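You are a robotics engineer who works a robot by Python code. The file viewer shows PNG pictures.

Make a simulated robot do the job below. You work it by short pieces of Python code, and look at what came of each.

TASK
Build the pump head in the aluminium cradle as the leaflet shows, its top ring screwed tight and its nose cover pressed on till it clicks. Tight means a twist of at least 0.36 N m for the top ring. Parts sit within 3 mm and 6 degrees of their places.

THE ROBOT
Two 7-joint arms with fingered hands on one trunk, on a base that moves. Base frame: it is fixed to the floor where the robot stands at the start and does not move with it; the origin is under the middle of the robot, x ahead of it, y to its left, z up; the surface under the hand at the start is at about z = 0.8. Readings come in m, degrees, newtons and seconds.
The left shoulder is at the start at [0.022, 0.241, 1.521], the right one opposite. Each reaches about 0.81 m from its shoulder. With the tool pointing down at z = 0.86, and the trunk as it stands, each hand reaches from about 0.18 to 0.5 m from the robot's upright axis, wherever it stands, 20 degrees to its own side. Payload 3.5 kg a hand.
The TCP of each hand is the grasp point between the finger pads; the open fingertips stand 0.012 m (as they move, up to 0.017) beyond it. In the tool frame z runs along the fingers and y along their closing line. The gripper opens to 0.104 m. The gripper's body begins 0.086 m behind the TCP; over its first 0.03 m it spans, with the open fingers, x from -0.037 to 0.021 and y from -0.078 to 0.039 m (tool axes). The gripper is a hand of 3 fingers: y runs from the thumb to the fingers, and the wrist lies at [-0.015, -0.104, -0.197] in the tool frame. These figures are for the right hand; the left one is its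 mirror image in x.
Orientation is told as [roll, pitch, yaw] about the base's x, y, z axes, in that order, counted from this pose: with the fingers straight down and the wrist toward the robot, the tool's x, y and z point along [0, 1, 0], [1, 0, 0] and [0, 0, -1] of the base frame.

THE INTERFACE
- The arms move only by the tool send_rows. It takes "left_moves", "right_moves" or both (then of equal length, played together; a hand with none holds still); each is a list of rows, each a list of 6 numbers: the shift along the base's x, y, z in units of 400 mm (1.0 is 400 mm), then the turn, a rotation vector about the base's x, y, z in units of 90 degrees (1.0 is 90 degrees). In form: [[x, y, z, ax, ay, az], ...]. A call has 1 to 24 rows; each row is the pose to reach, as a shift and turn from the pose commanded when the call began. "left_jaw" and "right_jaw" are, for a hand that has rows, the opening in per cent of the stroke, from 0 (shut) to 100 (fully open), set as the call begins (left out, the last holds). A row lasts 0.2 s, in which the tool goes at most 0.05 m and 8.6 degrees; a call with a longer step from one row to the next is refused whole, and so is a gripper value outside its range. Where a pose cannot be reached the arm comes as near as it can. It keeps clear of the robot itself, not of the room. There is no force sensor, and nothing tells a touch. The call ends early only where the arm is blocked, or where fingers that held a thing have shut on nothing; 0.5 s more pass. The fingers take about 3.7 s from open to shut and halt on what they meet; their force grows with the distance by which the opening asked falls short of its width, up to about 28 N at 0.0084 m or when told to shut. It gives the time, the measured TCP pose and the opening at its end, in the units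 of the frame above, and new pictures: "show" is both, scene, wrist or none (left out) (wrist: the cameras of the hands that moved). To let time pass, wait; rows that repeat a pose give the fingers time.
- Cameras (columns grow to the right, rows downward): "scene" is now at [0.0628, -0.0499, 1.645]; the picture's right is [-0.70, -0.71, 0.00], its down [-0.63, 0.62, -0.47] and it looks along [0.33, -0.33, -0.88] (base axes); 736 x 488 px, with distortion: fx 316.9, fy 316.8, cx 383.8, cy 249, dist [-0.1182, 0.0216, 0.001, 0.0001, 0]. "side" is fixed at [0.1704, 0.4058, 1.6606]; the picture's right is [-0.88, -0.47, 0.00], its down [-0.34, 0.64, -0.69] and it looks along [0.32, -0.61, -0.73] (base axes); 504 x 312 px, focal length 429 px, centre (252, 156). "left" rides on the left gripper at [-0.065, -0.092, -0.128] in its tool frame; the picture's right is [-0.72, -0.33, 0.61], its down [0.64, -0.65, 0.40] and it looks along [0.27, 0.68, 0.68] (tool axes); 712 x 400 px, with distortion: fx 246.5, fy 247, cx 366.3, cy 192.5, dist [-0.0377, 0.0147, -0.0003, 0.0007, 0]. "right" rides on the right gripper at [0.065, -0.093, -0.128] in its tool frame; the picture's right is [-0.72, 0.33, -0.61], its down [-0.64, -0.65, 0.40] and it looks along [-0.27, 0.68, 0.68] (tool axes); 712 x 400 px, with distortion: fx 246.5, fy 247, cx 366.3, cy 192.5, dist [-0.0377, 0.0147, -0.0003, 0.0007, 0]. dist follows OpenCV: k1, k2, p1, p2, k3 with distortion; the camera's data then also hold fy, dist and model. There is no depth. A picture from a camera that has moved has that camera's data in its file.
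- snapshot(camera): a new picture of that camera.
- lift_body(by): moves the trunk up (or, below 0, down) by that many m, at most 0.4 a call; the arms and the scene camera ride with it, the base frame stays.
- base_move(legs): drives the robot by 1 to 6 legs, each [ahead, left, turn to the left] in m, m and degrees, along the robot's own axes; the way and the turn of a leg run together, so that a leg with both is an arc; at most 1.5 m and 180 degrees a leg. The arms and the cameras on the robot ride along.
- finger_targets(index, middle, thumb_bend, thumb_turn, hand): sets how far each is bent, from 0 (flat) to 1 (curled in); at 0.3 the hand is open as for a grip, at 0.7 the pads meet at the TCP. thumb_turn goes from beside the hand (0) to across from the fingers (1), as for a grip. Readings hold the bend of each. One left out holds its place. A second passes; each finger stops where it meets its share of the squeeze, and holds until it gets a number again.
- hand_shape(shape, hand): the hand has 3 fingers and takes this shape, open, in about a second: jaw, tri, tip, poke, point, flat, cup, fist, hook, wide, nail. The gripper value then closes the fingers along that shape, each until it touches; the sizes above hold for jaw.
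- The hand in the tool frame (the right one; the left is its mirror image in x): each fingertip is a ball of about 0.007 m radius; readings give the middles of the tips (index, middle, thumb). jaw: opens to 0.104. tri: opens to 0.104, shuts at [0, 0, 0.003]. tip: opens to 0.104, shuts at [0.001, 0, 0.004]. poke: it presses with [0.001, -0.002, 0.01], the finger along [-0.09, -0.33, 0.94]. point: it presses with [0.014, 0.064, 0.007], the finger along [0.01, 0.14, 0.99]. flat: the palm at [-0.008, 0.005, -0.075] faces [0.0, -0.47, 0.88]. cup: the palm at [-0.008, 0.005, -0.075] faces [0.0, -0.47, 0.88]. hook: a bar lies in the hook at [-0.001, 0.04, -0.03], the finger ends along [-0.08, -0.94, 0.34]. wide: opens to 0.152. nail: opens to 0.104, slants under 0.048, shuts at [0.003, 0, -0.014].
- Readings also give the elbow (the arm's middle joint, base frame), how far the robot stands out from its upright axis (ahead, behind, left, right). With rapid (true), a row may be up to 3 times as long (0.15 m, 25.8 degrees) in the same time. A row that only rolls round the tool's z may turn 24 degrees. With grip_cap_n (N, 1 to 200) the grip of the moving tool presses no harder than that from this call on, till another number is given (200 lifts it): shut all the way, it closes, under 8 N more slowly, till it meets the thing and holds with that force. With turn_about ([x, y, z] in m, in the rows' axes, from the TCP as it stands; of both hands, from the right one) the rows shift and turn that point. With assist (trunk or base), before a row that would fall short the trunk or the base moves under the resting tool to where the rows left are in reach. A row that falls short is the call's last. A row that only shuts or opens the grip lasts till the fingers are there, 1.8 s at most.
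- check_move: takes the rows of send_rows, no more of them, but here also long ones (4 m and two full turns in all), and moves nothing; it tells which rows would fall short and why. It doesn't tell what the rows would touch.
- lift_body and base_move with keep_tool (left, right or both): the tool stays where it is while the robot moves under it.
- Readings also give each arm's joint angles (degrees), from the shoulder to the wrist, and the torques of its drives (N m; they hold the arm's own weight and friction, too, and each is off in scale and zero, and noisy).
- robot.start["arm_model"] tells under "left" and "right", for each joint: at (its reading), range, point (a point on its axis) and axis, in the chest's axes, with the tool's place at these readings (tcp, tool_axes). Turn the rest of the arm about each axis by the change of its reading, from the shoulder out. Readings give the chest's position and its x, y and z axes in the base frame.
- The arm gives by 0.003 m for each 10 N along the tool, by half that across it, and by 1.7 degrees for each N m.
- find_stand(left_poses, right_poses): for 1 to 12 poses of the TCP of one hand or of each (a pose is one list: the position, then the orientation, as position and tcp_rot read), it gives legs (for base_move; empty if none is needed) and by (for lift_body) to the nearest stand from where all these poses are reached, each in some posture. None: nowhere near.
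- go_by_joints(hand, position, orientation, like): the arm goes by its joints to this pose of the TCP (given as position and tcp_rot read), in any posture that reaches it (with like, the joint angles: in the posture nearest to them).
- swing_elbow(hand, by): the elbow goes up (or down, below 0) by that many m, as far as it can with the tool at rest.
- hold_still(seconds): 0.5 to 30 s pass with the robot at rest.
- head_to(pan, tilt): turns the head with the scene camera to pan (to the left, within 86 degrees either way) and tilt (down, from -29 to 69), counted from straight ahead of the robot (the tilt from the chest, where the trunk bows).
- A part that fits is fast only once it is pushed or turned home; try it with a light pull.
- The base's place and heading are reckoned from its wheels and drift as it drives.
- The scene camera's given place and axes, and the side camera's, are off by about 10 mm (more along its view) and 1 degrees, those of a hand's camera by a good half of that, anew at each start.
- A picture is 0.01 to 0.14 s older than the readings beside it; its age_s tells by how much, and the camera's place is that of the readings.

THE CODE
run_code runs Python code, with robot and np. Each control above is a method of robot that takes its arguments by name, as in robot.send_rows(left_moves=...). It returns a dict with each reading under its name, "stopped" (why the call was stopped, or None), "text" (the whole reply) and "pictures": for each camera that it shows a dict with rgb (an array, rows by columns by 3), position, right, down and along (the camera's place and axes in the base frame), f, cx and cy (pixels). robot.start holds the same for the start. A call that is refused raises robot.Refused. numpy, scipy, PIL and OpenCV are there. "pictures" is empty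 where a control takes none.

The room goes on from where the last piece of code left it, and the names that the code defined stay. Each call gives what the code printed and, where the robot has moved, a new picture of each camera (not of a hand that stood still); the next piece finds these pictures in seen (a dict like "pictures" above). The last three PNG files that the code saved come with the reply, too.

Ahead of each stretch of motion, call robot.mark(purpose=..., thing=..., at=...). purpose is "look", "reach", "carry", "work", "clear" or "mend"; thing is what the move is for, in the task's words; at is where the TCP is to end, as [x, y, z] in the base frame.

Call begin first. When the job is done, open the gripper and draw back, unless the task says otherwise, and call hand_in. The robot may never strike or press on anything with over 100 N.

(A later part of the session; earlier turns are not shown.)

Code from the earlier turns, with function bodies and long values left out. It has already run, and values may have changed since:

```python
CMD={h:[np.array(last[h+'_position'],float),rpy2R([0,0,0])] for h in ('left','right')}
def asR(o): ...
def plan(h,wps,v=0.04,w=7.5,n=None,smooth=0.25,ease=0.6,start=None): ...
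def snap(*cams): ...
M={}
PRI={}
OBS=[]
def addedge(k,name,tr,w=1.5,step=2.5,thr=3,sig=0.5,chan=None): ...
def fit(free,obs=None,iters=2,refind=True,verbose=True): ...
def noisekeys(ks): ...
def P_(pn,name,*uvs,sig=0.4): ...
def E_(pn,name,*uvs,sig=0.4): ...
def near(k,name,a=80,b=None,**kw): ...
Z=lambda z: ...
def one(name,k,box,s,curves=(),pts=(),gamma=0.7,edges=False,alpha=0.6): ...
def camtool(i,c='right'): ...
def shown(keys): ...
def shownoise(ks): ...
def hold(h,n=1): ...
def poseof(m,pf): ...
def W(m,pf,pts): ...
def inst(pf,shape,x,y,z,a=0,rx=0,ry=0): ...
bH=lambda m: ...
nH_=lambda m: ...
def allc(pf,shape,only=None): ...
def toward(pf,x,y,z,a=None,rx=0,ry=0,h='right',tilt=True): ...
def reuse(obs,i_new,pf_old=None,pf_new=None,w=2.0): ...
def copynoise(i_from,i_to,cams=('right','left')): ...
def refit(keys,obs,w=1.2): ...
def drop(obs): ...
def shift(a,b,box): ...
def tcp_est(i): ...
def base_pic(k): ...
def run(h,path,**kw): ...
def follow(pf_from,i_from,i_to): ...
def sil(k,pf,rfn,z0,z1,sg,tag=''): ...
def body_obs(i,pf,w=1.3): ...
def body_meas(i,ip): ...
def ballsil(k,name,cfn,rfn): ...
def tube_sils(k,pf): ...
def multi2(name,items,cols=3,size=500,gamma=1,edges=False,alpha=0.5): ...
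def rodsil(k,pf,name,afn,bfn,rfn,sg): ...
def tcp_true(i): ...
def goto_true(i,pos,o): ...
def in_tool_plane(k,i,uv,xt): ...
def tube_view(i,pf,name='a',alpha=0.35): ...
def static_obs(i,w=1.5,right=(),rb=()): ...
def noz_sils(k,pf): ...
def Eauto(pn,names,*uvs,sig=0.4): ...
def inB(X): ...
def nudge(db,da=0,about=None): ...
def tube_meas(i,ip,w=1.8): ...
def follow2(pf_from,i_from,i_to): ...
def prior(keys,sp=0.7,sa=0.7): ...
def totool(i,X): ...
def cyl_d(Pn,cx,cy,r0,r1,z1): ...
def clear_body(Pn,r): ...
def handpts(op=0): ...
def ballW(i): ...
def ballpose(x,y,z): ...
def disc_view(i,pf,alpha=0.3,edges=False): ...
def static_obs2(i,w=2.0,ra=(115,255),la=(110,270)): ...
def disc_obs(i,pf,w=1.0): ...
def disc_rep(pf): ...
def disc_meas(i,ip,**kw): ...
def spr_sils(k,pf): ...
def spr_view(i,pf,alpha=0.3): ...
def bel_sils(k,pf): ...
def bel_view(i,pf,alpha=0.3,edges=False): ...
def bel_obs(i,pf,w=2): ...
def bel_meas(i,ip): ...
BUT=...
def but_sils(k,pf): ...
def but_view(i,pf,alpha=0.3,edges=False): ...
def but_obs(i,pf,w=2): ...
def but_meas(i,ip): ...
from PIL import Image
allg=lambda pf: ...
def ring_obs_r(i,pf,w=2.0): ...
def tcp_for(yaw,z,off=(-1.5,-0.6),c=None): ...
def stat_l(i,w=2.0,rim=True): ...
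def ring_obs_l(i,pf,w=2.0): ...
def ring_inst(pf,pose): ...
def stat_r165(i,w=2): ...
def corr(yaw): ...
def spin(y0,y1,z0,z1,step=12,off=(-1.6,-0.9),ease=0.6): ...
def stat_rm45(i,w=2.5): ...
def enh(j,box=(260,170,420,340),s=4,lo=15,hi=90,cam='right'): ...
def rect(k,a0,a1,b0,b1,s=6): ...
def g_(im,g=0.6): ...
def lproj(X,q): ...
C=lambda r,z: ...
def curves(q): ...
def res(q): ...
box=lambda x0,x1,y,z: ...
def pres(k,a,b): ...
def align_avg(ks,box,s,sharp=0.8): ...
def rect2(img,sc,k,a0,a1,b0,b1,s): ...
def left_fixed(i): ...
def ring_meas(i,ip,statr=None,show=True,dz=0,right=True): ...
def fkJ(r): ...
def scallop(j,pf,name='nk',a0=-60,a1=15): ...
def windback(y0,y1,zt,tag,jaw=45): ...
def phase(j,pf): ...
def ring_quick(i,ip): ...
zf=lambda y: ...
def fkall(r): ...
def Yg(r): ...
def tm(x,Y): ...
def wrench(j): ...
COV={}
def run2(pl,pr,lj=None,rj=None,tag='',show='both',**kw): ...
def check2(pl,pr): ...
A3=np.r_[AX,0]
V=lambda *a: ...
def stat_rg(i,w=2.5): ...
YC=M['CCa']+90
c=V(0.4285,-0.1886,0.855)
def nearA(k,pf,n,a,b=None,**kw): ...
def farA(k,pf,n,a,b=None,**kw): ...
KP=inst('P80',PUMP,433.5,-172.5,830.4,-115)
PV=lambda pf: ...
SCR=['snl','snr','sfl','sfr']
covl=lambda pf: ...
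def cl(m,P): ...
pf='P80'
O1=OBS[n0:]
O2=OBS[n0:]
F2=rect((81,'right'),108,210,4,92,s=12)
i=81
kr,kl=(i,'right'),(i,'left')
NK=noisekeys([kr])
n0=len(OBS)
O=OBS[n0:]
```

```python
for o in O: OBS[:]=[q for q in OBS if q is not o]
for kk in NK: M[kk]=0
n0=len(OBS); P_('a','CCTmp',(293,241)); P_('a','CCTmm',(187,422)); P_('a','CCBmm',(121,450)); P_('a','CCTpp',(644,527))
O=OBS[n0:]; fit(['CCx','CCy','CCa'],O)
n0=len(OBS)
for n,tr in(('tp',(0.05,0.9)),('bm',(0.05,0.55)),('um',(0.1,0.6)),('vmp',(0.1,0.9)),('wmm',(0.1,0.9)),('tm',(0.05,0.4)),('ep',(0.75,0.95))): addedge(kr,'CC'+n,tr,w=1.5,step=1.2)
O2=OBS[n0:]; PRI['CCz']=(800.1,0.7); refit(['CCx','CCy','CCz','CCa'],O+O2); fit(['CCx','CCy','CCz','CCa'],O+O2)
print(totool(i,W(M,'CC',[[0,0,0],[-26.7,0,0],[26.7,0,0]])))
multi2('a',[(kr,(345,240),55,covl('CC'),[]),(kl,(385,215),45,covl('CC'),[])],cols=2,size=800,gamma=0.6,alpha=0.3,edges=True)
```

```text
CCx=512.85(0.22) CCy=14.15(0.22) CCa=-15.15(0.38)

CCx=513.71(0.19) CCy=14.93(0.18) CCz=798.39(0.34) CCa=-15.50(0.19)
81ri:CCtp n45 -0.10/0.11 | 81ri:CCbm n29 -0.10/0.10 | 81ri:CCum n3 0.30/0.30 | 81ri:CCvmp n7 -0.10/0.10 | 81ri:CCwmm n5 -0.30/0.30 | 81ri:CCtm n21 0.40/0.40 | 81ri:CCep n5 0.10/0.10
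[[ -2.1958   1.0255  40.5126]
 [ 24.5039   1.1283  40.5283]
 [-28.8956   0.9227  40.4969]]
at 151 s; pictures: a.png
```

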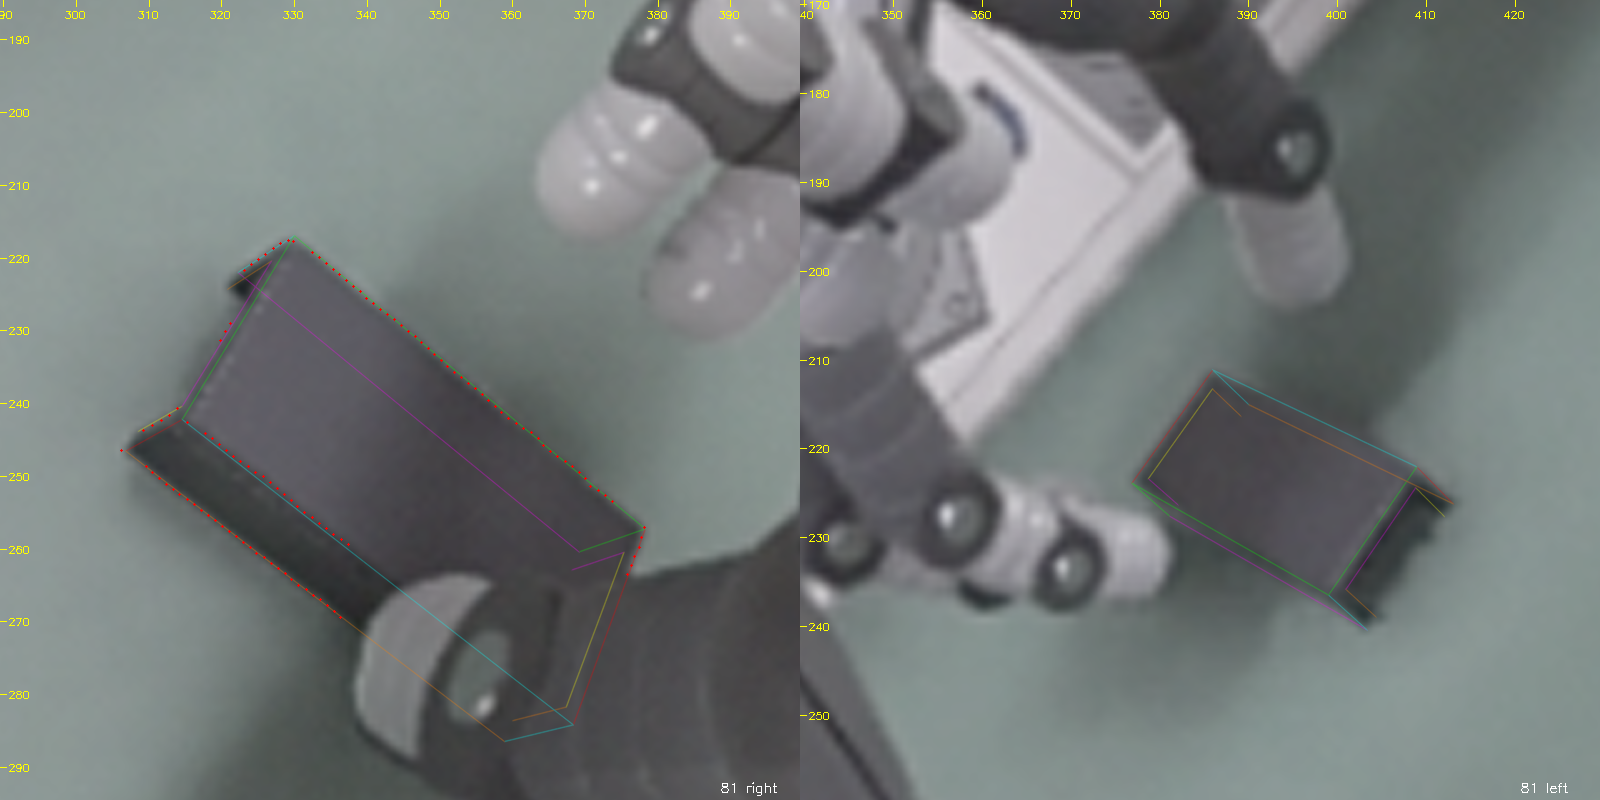

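```python
p0,R0_=CMD['right']
run('right',plan('right',[(p0+R0_@V(0.5,0.7,26.7)/1000,YC)],v=0.014),jaw=23,tag='at cover',show='wrist'); snap('left')
i=82; kr,kl=(i,'right'),(i,'left'); wrench(i); noisekeys([kr])
K=inst('C82',COV,*[M['CC'+s] for s in('x','y','z','a')]); pf='C82'; PRI[pf+'z']=(799.5,1)
n0=len(OBS)
for n,tr in(('tp',(0.05,0.45)),('bm',(0.05,0.3)),('um',(0.1,0.6)),('vmp',(0.1,0.9)),('wmm',(0.1,0.9)),('tm',(0.05,0.3))): addedge(kr,pf+n,tr,w=2.5,step=1.2)
O2=OBS[n0:]; refit(K[:4],O2); shown(K); print(totool(i,W(M,pf,[[0,0,0],[-26.7,0,0],[26.7,0,0]])))
multi2('a',[(kr,(360,235),55,covl(pf),[]),(kl,(385,215),45,covl('CC'),[])],cols=2,size=800,gamma=0.6,alpha=0.3,edges=True)
```

```text
LOG 82 at cover rows 3 cmd [0.5107 0.0164 0.8113] [ 0.   0.  74.8] err mm [-0.4 -0.9  1.3]
t=151.8 stopped=None
 right pos [0.5103, 0.0155, 0.8126] rot [0.0, 0.2, 74.8] w 0.0331 q [76.4, 13.1, -104.7, 64.9, 100.9, -31.4, -33.0]
   tips [[0.006, 0.0236, 0.0035], [-0.0107, 0.0239, 0.0036], [0.0004, -0.0256, 0.0029]] bend [0.57, 0.57, 0.57, 1.0]
   tq [11.2, 0.4, 5.66, 1.5, 0.12, 0.48, -0.14]
 chest [0.0364, 0.001, 1.2396] base [-0.0013, 0.0015, -0.1]
82 dtau [ 0.5   0.12 -0.04  0.44 -0.06  0.08  0.04] | hand exerts (tool axes) F [ 0.6 -0.2 -0.9] T [ 0.01 -0.16  0.13] sd Tz 0.12 sdFz 0.9
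C82x=513.6 C82y=17.1 C82z=799.3 C82a=-12.3 C82rx=0.0 C82ry=0.0
[[ -2.2641   1.9687  13.0172]
 [ 24.401    0.6037  13.0327]
 [-28.9292   3.3337  13.0017]]
at 152 s; pictures: scene, right, side, a.png
```

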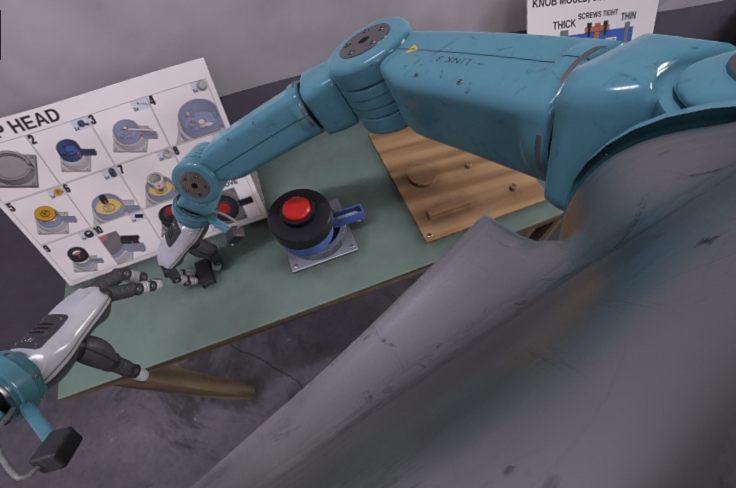

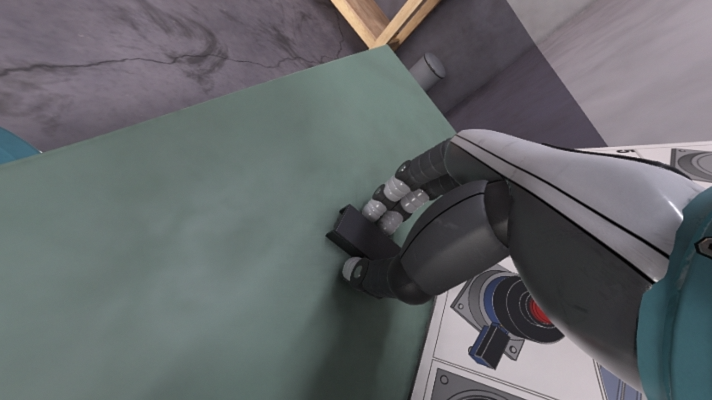

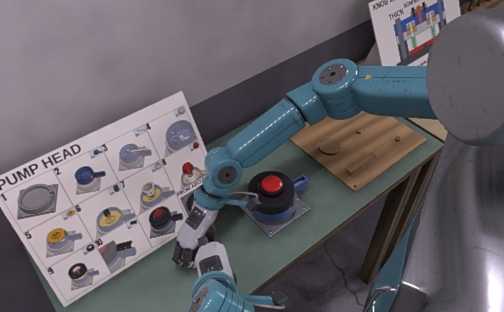

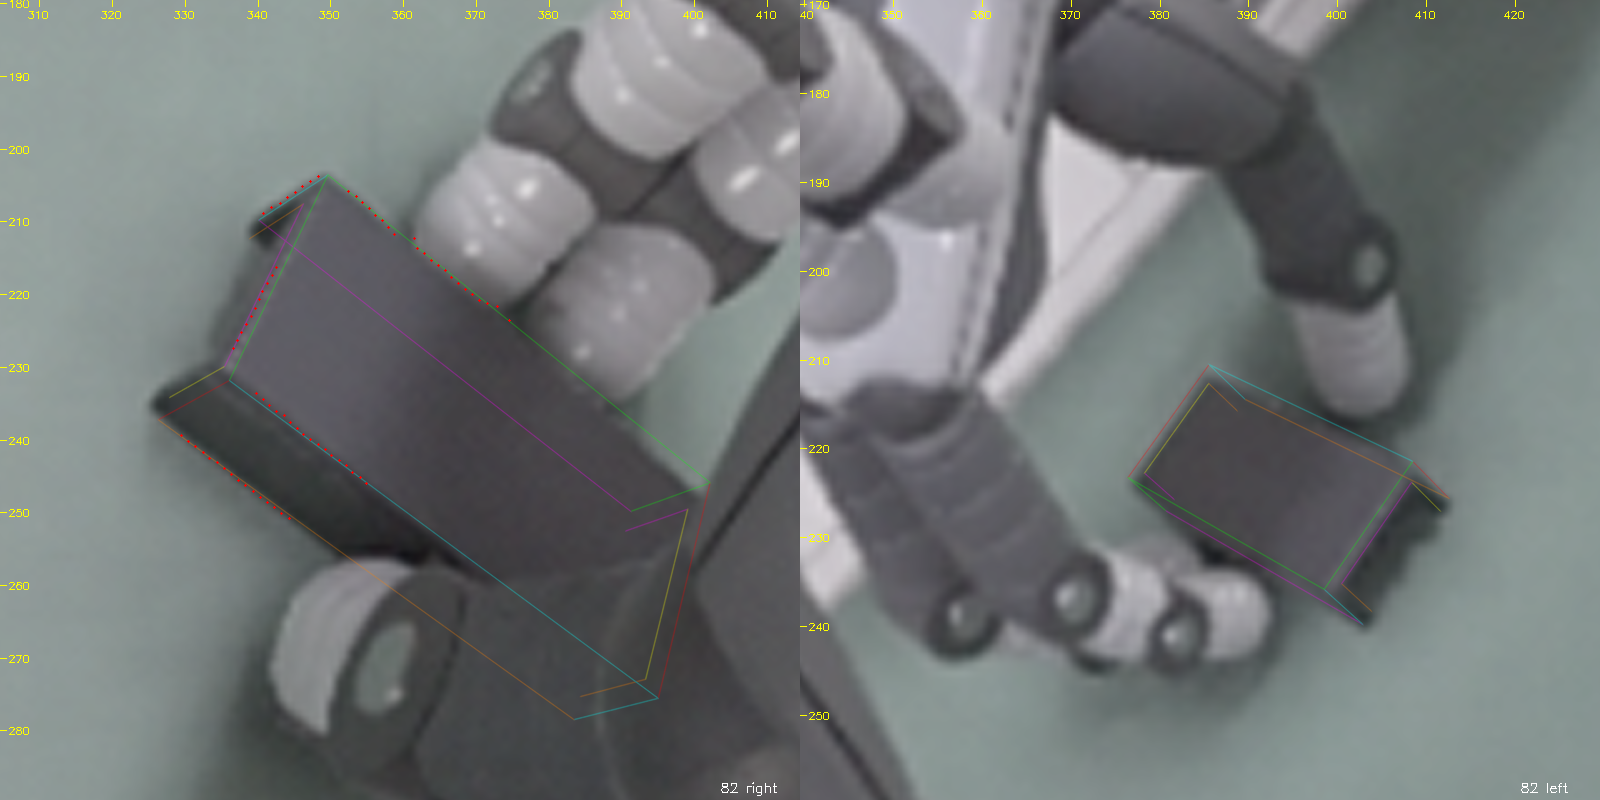

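```python
p0,R0_=CMD['right']
run('right',[(p0+R0_@V(0.3,0.4,0.7)/1000,R0_)]*3,jaw=0,grip_cap_n=14,tag='grip cover',show='wrist'); snap('left')
i=83; kr,kl=(i,'right'),(i,'left'); wrench(i); noisekeys([kr])
K=inst('C83',COV,*[M['CC'+s] for s in('x','y','z','a')]); pf='C83'
multi2('a',[(kr,(360,235),55,covl(pf),[]),(kl,(385,215),45,covl('CC'),[])],cols=2,size=800,gamma=0.6,alpha=0.15)
```

```text
LOG 83 grip cover rows 3 cmd [0.5105 0.0169 0.8106] [ 0.   0.  74.8] err mm [-0.1 -0.3  1.2]
t=153.3 stopped=None
 right pos [0.5104, 0.0166, 0.8118] rot [0.0, 0.2, 74.8] w 0.0203 q [76.3, 13.1, -104.7, 64.9, 100.8, -31.3, -33.0]
   tips [[0.0058, 0.0168, 0.004], [-0.0106, 0.0156, 0.0039], [0.0007, -0.0185, 0.0039]] bend [0.63, 0.63, 0.62, 1.0]
   tq [10.03, 0.72, 5.29, 1.07, 0.27, 0.19, -0.2]
 chest [0.0363, 0.001, 1.2396] base [-0.0013, 0.0015, -0.1]
83 dtau [-0.98  0.41 -0.4   0.02  0.08 -0.22 -0.02] | hand exerts (tool axes) F [ 0.5 -0.8  1.1] T [-0.13  0.07 -0.07] sd Tz 0.12 sdFz 0.9
at 153 s; pictures: scene, right, side, a.png
```

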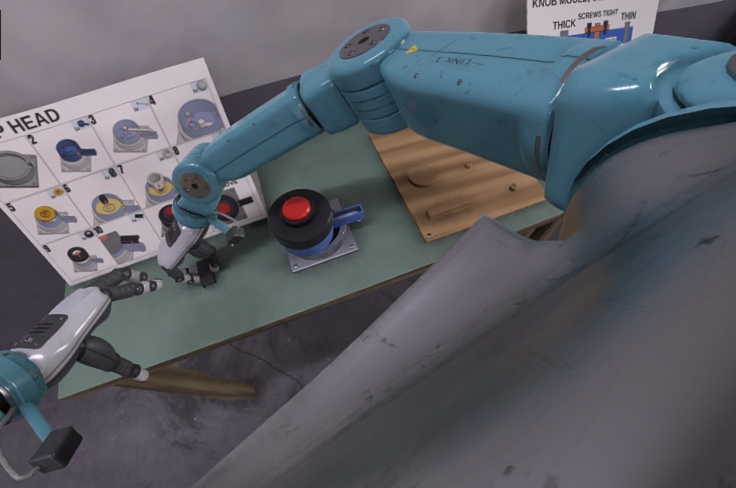

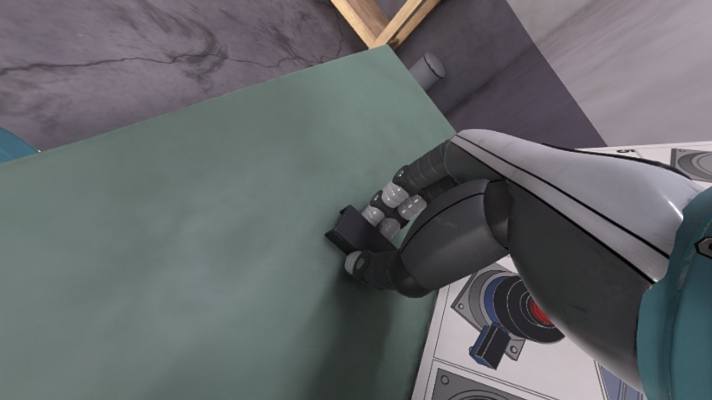

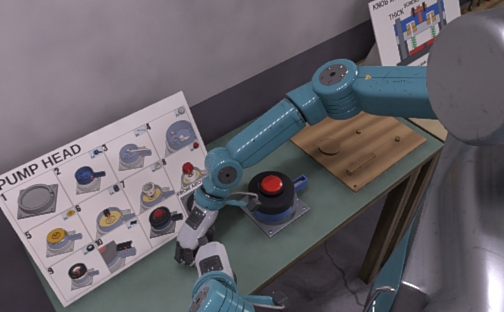

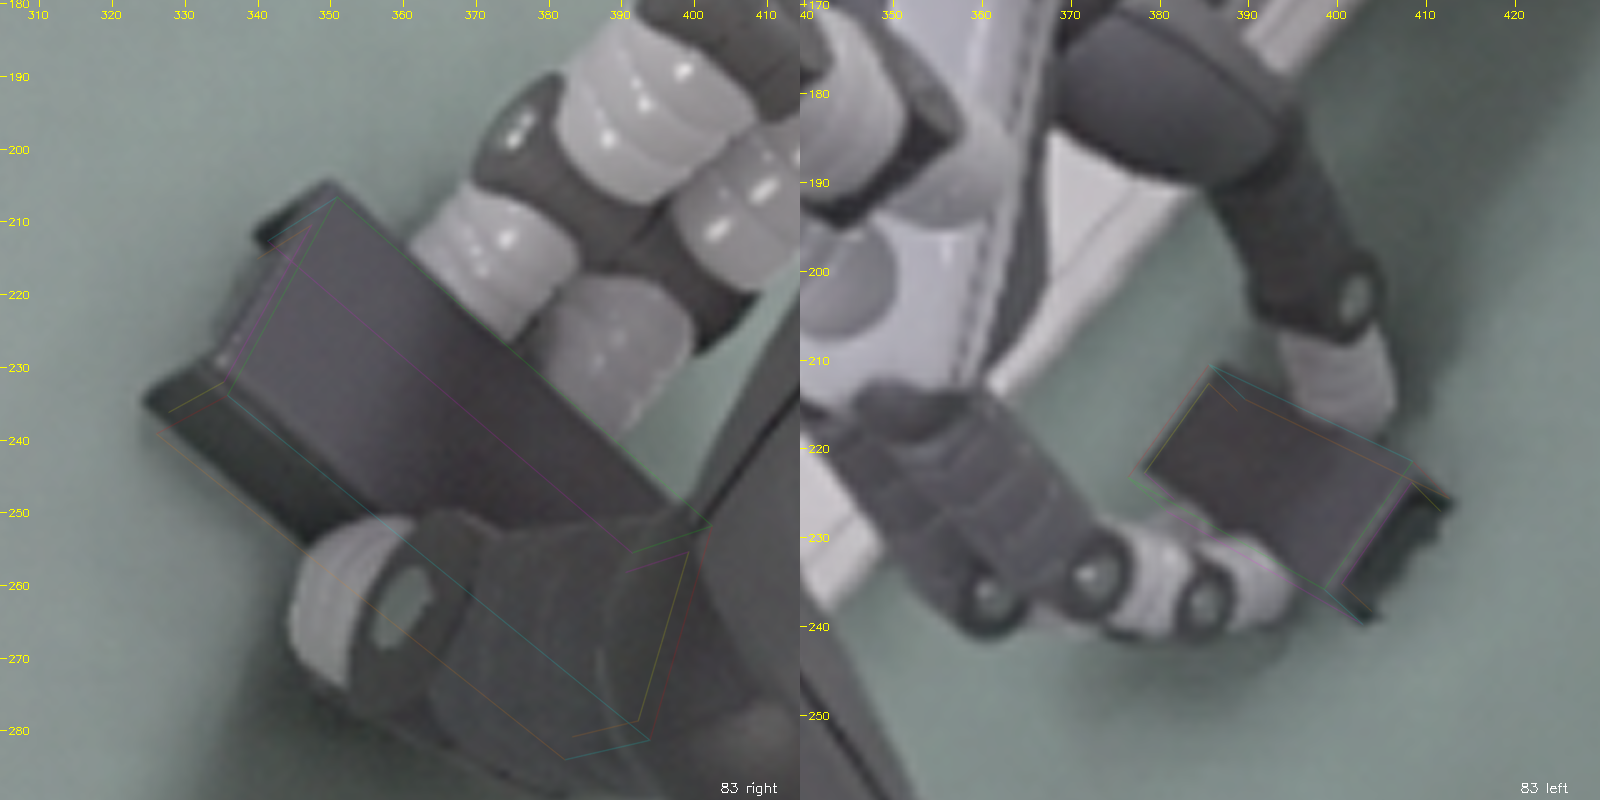

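```python
p0,R0_=CMD['right']
YN=156.5; RN=asR(YN)
wait=A3+0.105*RN[:,0]+[0,0,0.900]
robot.mark(purpose='carry',thing='nose cover',at=[float(x) for x in wait])
run('right',plan('right',[(p0+[-0.001,-0.002,0.03],YC+4)],v=0.016),jaw=0,tag='lift cover',show='wrist'); snap('left')
i=84; kr,kl=(i,'right'),(i,'left'); noisekeys([kr,kl])
M['C83x']-=1.8
K=inst('C84',COV,*follow2('C83',83,84)); pf='C84'
multi2('a',[(kr,(360,235),50,covl(pf),[]),(kl,W(M,pf,[[0,0,0]])[0],35,covl(pf),[])],cols=2,size=900,gamma=0.6,alpha=0.15)
```

```text
LOG 84 lift cover rows 3 cmd [0.5095 0.0149 0.8406] [ 0.   0.  78.8] err mm [ 0.6 -0.2  1.9]
t=154.4 stopped=None
 right pos [0.5101, 0.0147, 0.8425] rot [0.0, 0.1, 78.6] w 0.0203 q [79.4, 14.7, -103.7, 67.9, 103.9, -35.0, -36.6]
   tips [[0.0058, 0.0168, 0.004], [-0.0106, 0.0156, 0.0039], [0.0007, -0.0185, 0.0039]] bend [0.63, 0.63, 0.62, 1.0]
   tq [10.77, -0.06, 6.02, 0.74, 0.21, 0.42, -0.19]
 chest [0.0362, 0.0009, 1.2401] base [-0.0013, 0.0015, -0.1]
at 154 s; pictures: scene, right, side, a.png
```

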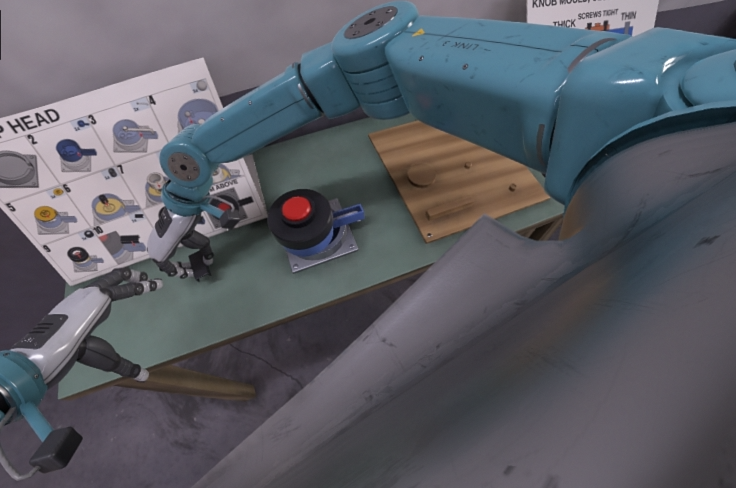

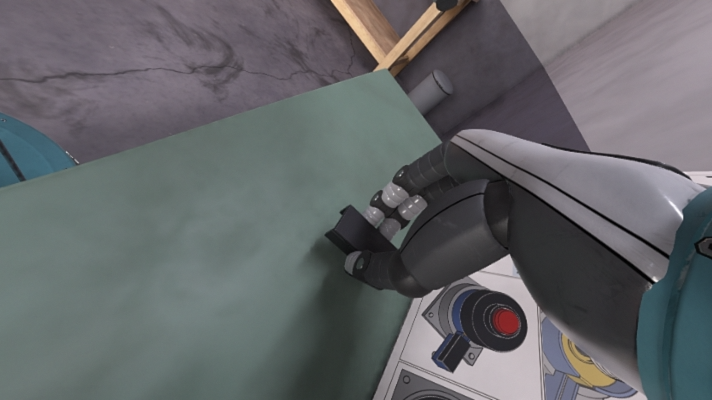

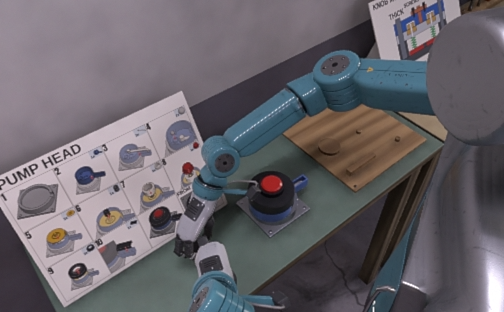

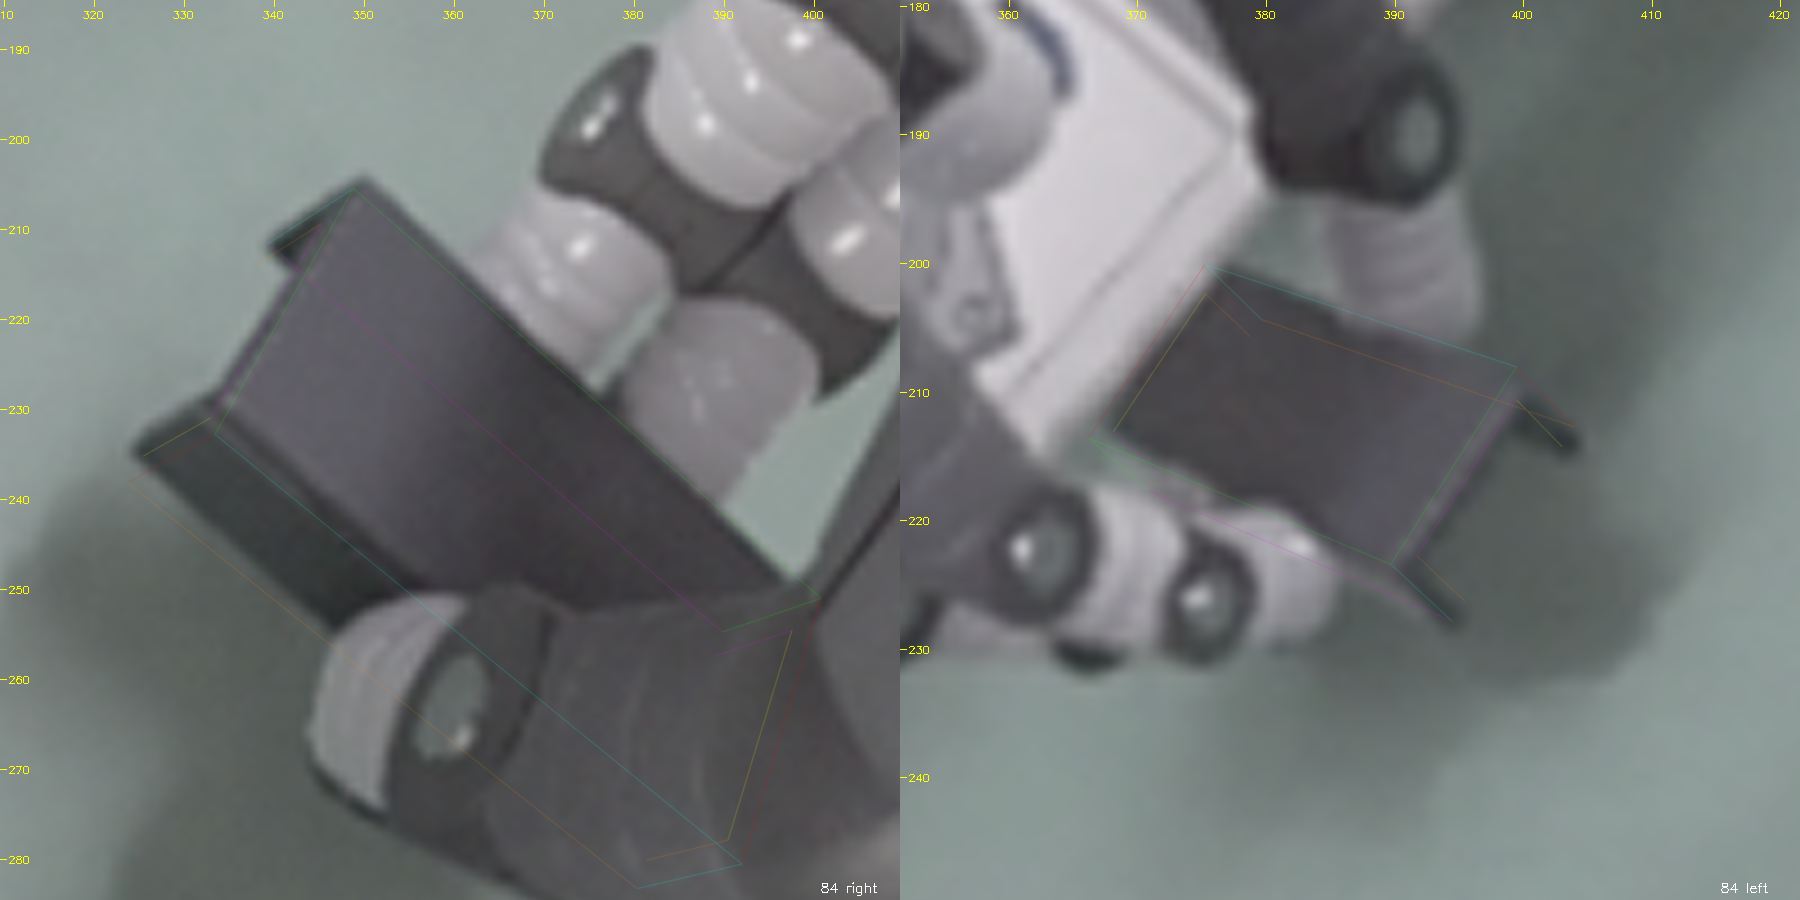

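```python
n0=len(OBS)
P_('a',pf+'Tmp',(363,177),(1392,563)); P_('a',pf+'Tmm',(221,408),(1515,368)); P_('a',pf+'Bmm',(130,455),(1582,440)); P_('a',pf+'Bmp',(266,245),(1455,632)); P_('a',pf+'Tpm',(1213,266)); P_('a',pf+'Tpp',(1108,428))
O=OBS[n0:]; NKl=noisekeys([kl]); fit(K+NKl,O)
def cov_obs_r(i,pf,w=1.5):
    n0=len(OBS)
    for n,tr in(('tp',(0.03,0.92)),('bm',(0.03,0.35)),('um',(0.1,0.6)),('vmp',(0.1,0.9)),('wmm',(0.1,0.9)),('tm',(0.05,0.3))): addedge((i,'right'),pf+n,tr,w=w,step=1.2)
    return OBS[n0:]
O2=cov_obs_r(i,pf); n0=len(OBS)
for n,tr in(('tm',(0.05,0.95)),('tp',(0.05,0.95)),('ep',(0.1,0.9)),('um',(0.1,0.9)),('vmm',(0.1,0.7))): addedge(kl,pf+n,tr,w=1.5,step=1.2)
O2=O2+OBS[n0:]
PRI.update(CL=(26.6,0.15),CW=(12.3,0.25),CH=(12,0.3),CT=(2.4,0.3))
refit(K+NKl+['CL','CW','CH','CT'],O+O2); fit(K+NKl+['CL','CW','CH','CT'],O+O2); shownoise([kl])
print(totool(i,W(M,pf,[[0,0,0],[-26.7,0,0],[26.7,0,0],[0,12,0],[0,-12,0]])))
multi2('a',[(kr,(360,235),50,covl(pf),[]),(kl,W(M,pf,[[0,0,0]])[0],35,covl(pf),[])],cols=2,size=900,gamma=0.6,alpha=0.25,edges=True)
def handpts(h,p,R,op):
    s=1 if h=='right' else -1; y=op/2+0.007
    segs=[((0.006,y,0.003),(0.014,y*0.55+0.035,-0.04),0.010),((0.014,y*0.55+0.035,-0.04),(0.012,0.03,-0.088),0.012),((-0.011,y,0.003),(-0.016,y*0.55+0.035,-0.04),0.010),((-0.016,y*0.55+0.035,-0.04),(-0.02,0.03,-0.088),0.012),
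          ((0,-y,0.003),(0,-y*0.6-0.022,-0.05),0.012),((0,-y*0.6-0.022,-0.05),(0,-0.035,-0.1),0.02),((-0.008,0.01,-0.11),(-0.008,-0.06,-0.135),0.030),((-0.012,-0.07,-0.155),(-0.015,-0.137,-0.24),0.042),((0.065,-0.093,-0.128),(0.072,-0.105,-0.142),0.028),((0.065,-0.1,-0.14),(0.0,-0.09,-0.17),0.02)]
    P=[];r=[]
    for a,b,rr in segs:
        for u in np.linspace(0,1,6): q=(np.array(a)*(1-u)+np.array(b)*u)*[s,1,1]; P.append(p+R@q); r.append(rr)
    return np.array(P),np.array(r)
def gap(l,r_,ol,or_):
    A,ra=handpts('left',*l,ol); B,rb=handpts('right',*r_,or_); return (np.linalg.norm(A[:,None]-B[None],axis=2)-ra[:,None]-rb[None]).min()
YL=-30; RL=asR(YL); pc=W(M,'P80',[[0,0,62.8]])[0]
lt=pc-0.0017*RL[:,0]+0.0005*RL[:,1]
pr=plan('right',[((0.492,-0.025,0.915),95),((0.465,-0.10,0.952),112),((0.415,-0.225,0.952),140),(wait+[0.002,0.005,0.03],YN-3,0.03),(wait,YN,0.022)],v=0.04,w=8)
pl=plan('left',[(lt+[-0.002,0.03,0.056],YL-1),(lt+[0,0,0.048],YL,0.025)],v=0.04)
pl=hold('left',len(pr)+1-len(pl))+pl; pr=pr+[pr[-1]]
for a,b in zip(pl,pr): print(a[0].round(3),b[0].round(3),round(gap(a,b,0.104,0.025)*1000))
print('final gap',gap((A3+[0,0,0.896],RL),(A3+0.087*RN[:,0]+[0,0,0.85],RN),0.059,0.025))
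check2(pl,pr)
```

```text
C84x=511.06(0.45) C84y=13.14(0.65) C84z=828.07(0.85) C84a=-13.75(0.55) C84rx=-1.56(0.91) C84ry=2.54(0.80)

C84x=511.07(0.38) C84y=13.14(0.52) C84z=829.18(0.82) C84a=-14.31(0.26) C84rx=-1.31(0.49) C84ry=0.56(0.30) CL=26.62(0.14) CW=12.39(0.09) CH=12.31(0.19) CT=2.39(0.23)
84ri:C84tp n50 0.00/0.10 | 84ri:C84bm n21 -0.00/0.00 | 84ri:C84um n11 0.10/0.10 | 84ri:C84vmp n8 -0.11/0.11 | 84ri:C84wmm n7 0.11/0.11 | 84ri:C84tm n17 0.10/0.10 | 84le:C84tm n17 0.00/0.18 | 84le:C84tp n18 0.11/0.21 | 84le:C84ep n11 -0.31/0.49 | 84le:C84um n10 -0.14/0.19 | 84le:C84vmm n4 -0.13/0.13
(84, 'left') [-0.11 -0.06  0.11 -0.02  0.02 -0.  ]
[[ -1.0121  -1.1673  12.5924]
 [ 25.6534   0.1873  12.5005]
 [-27.6775  -2.5218  12.6843]
 [ -1.6197  10.8141  12.8719]
 [ -0.4044 -13.1486  12.3128]]
[0.395 0.095 0.95 ] [0.505 0.005 0.86 ] 37
[0.395 0.095 0.95 ] [ 0.497 -0.014  0.891] 31
[0.395 0.095 0.95 ] [ 0.488 -0.037  0.917] 34
[0.395 0.095 0.95 ] [ 0.477 -0.066  0.935] 56
[0.395 0.095 0.95 ] [ 0.465 -0.099  0.947] 80
[0.398 0.074 0.95 ] [ 0.452 -0.131  0.952] 87
[0.402 0.039 0.95 ] [ 0.439 -0.165  0.952] 88
[0.406 0.004 0.951] [ 0.426 -0.198  0.952] 95
[ 0.41  -0.031  0.951] [ 0.413 -0.227  0.948] 103
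[ 0.414 -0.066  0.951] [ 0.401 -0.253  0.941] 109
[ 0.419 -0.101  0.951] [ 0.393 -0.272  0.928] 100
[ 0.422 -0.132  0.95 ] [ 0.387 -0.283  0.912] 84
[ 0.425 -0.16   0.947] [ 0.387 -0.285  0.9  ] 61
[ 0.426 -0.172  0.943] [ 0.387 -0.285  0.9  ] 51
final gap 0.020734085363177848
every row is in reach
left fingertips at the last pose, as now bent (base frame): [[0.473, -0.205, 0.94], [0.482, -0.191, 0.939], [0.374, -0.141, 0.941]]
right fingertips at the last pose, as now bent (base frame): [[0.369, -0.284, 0.896], [0.377, -0.269, 0.896], [0.405, -0.293, 0.897]]
at 154 s; pictures: scene, side, a.png
```

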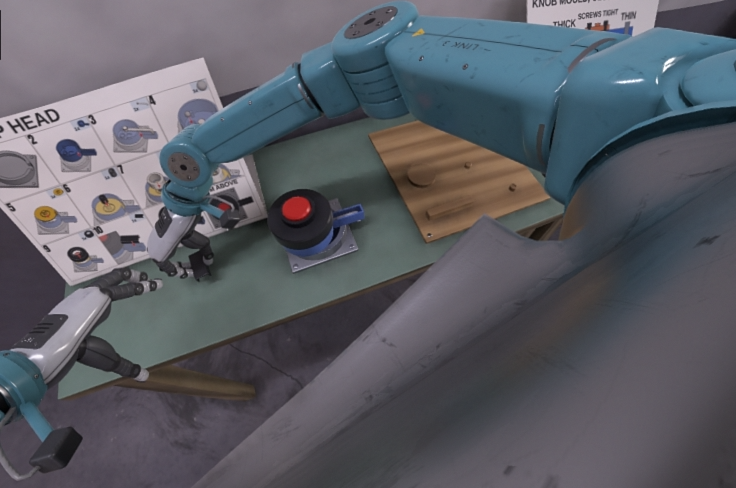

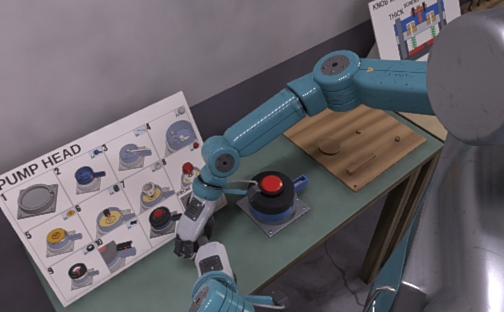

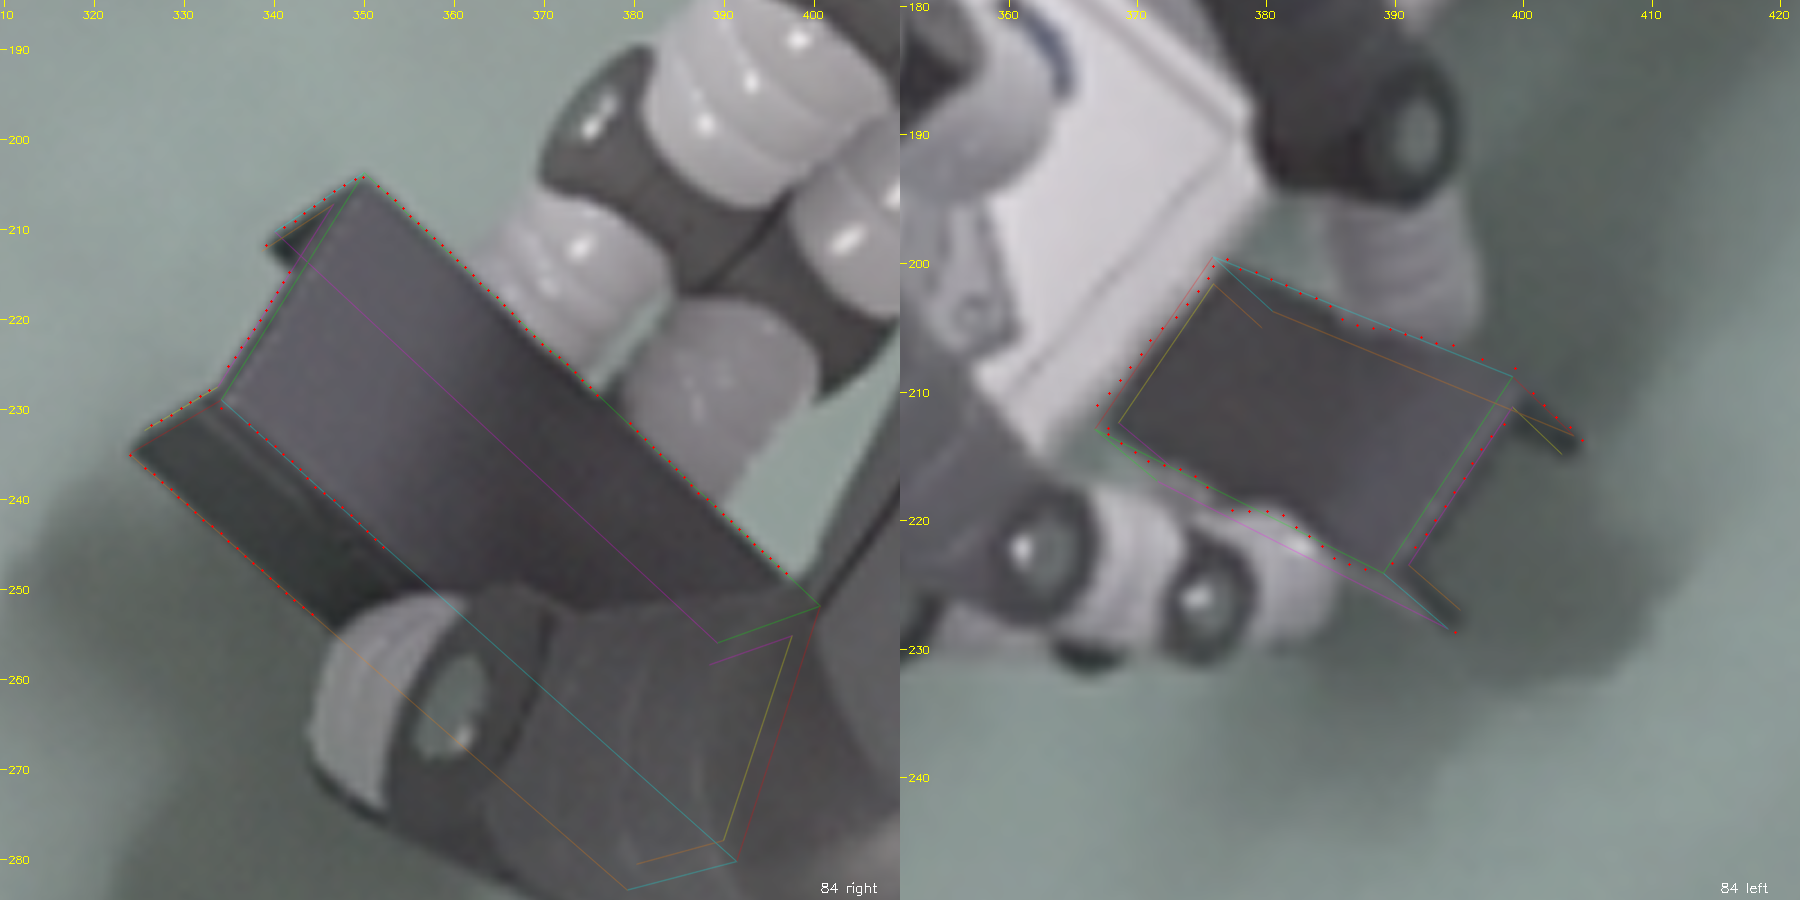

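```python
YN=159; RN=asR(YN)
pr=plan('right',[((0.492,-0.025,0.915),96),((0.465,-0.10,0.952),114),((0.415,-0.225,0.952),142),(wait+[0.002,0.005,0.03],YN-3,0.03),(wait,YN,0.022)],v=0.04,w=8)
pl=plan('left',[(lt+[-0.002,0.02,0.054],YL-1),(lt+[0,0,0.046],YL,0.025),(lt+[0,0,0.028],YL,0.014)],v=0.042,smooth=0.2)
pl=hold('left',5)+pl; pr=pr+[pr[-1]]*(len(pl)-len(pr))
for a,b in zip(pl,pr): print(a[0].round(3),b[0].round(3),round(gap(a,b,0.09,0.025)*1000))
robot.mark(purpose='mend',thing='pump body back into the cradle',at=[float(x) for x in lt+[0,0,0.014]])
run2(pl,pr,lj=73,rj=0,tag='left above pump',show='both');
```

```text
[0.395 0.095 0.95 ] [0.505 0.004 0.86 ] 43
[0.395 0.095 0.95 ] [ 0.497 -0.014  0.892] 37
[0.395 0.095 0.95 ] [ 0.488 -0.037  0.917] 40
[0.395 0.095 0.95 ] [ 0.477 -0.066  0.935] 60
[0.395 0.095 0.95 ] [ 0.465 -0.098  0.946] 82
[0.398 0.07  0.95 ] [ 0.453 -0.13   0.952] 85
[0.403 0.029 0.95 ] [ 0.439 -0.164  0.952] 80
[ 0.407 -0.012  0.95 ] [ 0.426 -0.197  0.952] 82
[ 0.412 -0.053  0.95 ] [ 0.413 -0.227  0.948] 87
[ 0.417 -0.094  0.95 ] [ 0.402 -0.253  0.941] 87
[ 0.422 -0.134  0.949] [ 0.393 -0.272  0.928] 72
[ 0.425 -0.162  0.943] [ 0.387 -0.283  0.912] 59
[ 0.426 -0.172  0.932] [ 0.387 -0.285  0.9  ] 52
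[ 0.426 -0.172  0.923] [ 0.387 -0.285  0.9  ] 53
LOG 85 left above pump left rows 14 cmd [ 0.4257 -0.1723  0.9234] [  0.   0. -30.] err mm [-0.5  1.2 -2. ]
LOG 85 left above pump right rows 14 cmd [ 0.3866 -0.2849  0.9   ] [  0.   0. 159.] err mm [-0.2 -0.7 -0.5]
t=157.6 stopped=None
 left pos [0.4252, -0.1711, 0.9214] rot [0.0, 0.1, -30.2] w 0.076 q [75.6, -7.4, -92.1, 85.7, 35.9, -73.8, 68.7]
   tips [[-0.0057, 0.0444, 0.0038], [0.0108, 0.0453, 0.0037], [0.0001, -0.0464, 0.0027]] bend [0.41, 0.41, 0.4, 0.99]
   tq [11.12, -3.54, 7.99, 2.1, -0.62, 0.28, 0.1]
 right pos [0.3864, -0.2856, 0.8995] rot [0.1, 0.2, 159.0] w 0.0194 q [82.5, 50.0, -96.7, 87.3, 113.2, -92.8, -123.9]
   tips [[0.0062, 0.0153, 0.0037], [-0.0106, 0.0156, 0.0039], [0.0007, -0.0185, 0.0039]] bend [0.63, 0.63, 0.62, 1.0]
   tq [9.33, 3.23, 5.75, 1.04, 0.44, -0.32, -0.15]
 chest [0.0369, 0.0004, 1.2389] base [-0.0013, 0.0015, -0.1]
at 158 s; pictures: scene, right, left, side
```

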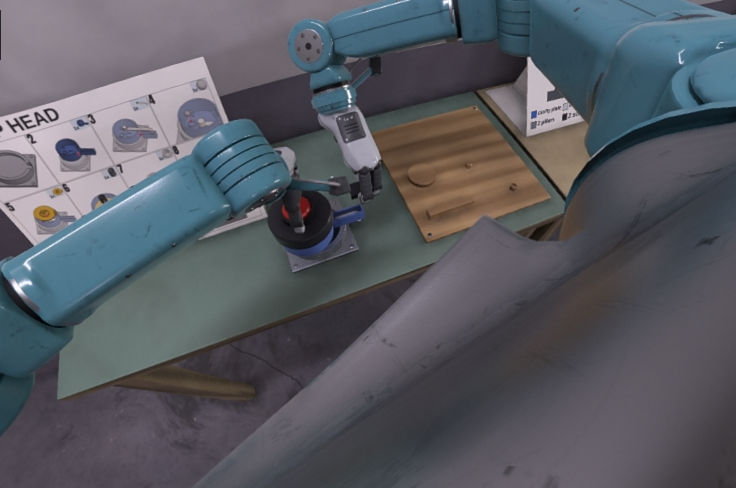

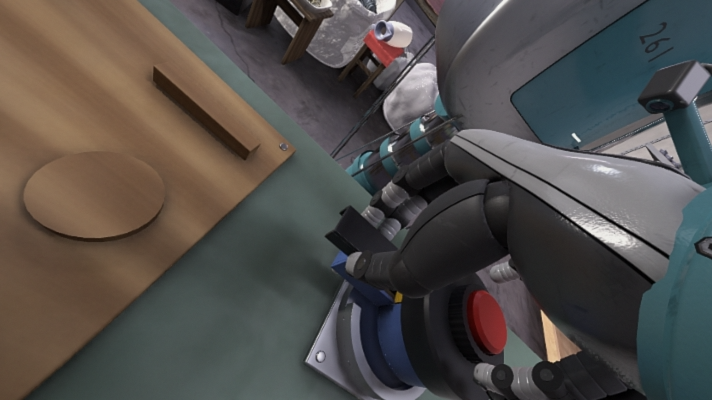

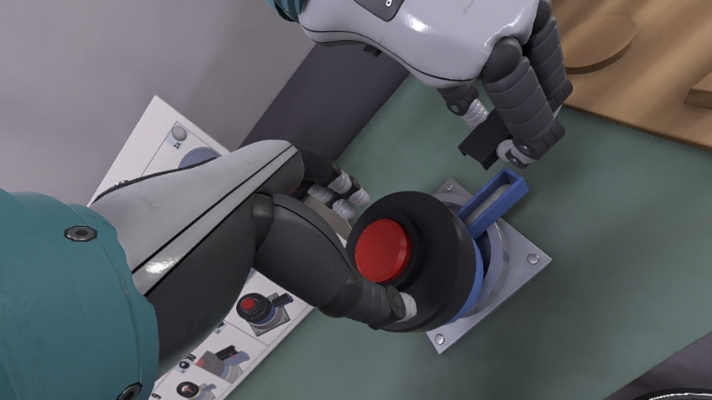

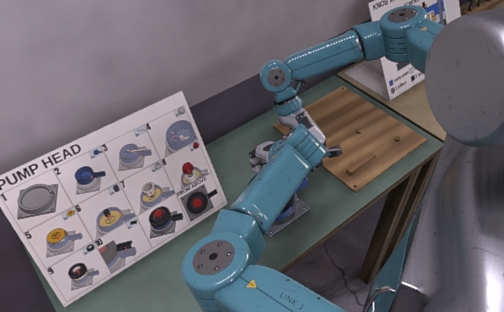

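```python
i=85; kr,kl=(i,'right'),(i,'left'); NK=noisekeys([kr,kl]); pf='P80'
def pview(i,pf,extra=(),edges=False,alpha=0.3,name='a'):
    multi2(name,[((i,'right'),(405,315),105,PV(pf)+['cout','cin','cbot']+list(extra),SCR),((i,'left'),(450,260),105,PV(pf)+['cout','cin','cbot']+list(extra),SCR)],cols=2,size=945,gamma=0.55,alpha=alpha,edges=edges)
pview(i,pf)
```

```text
at 158 s; pictures: a.png
```

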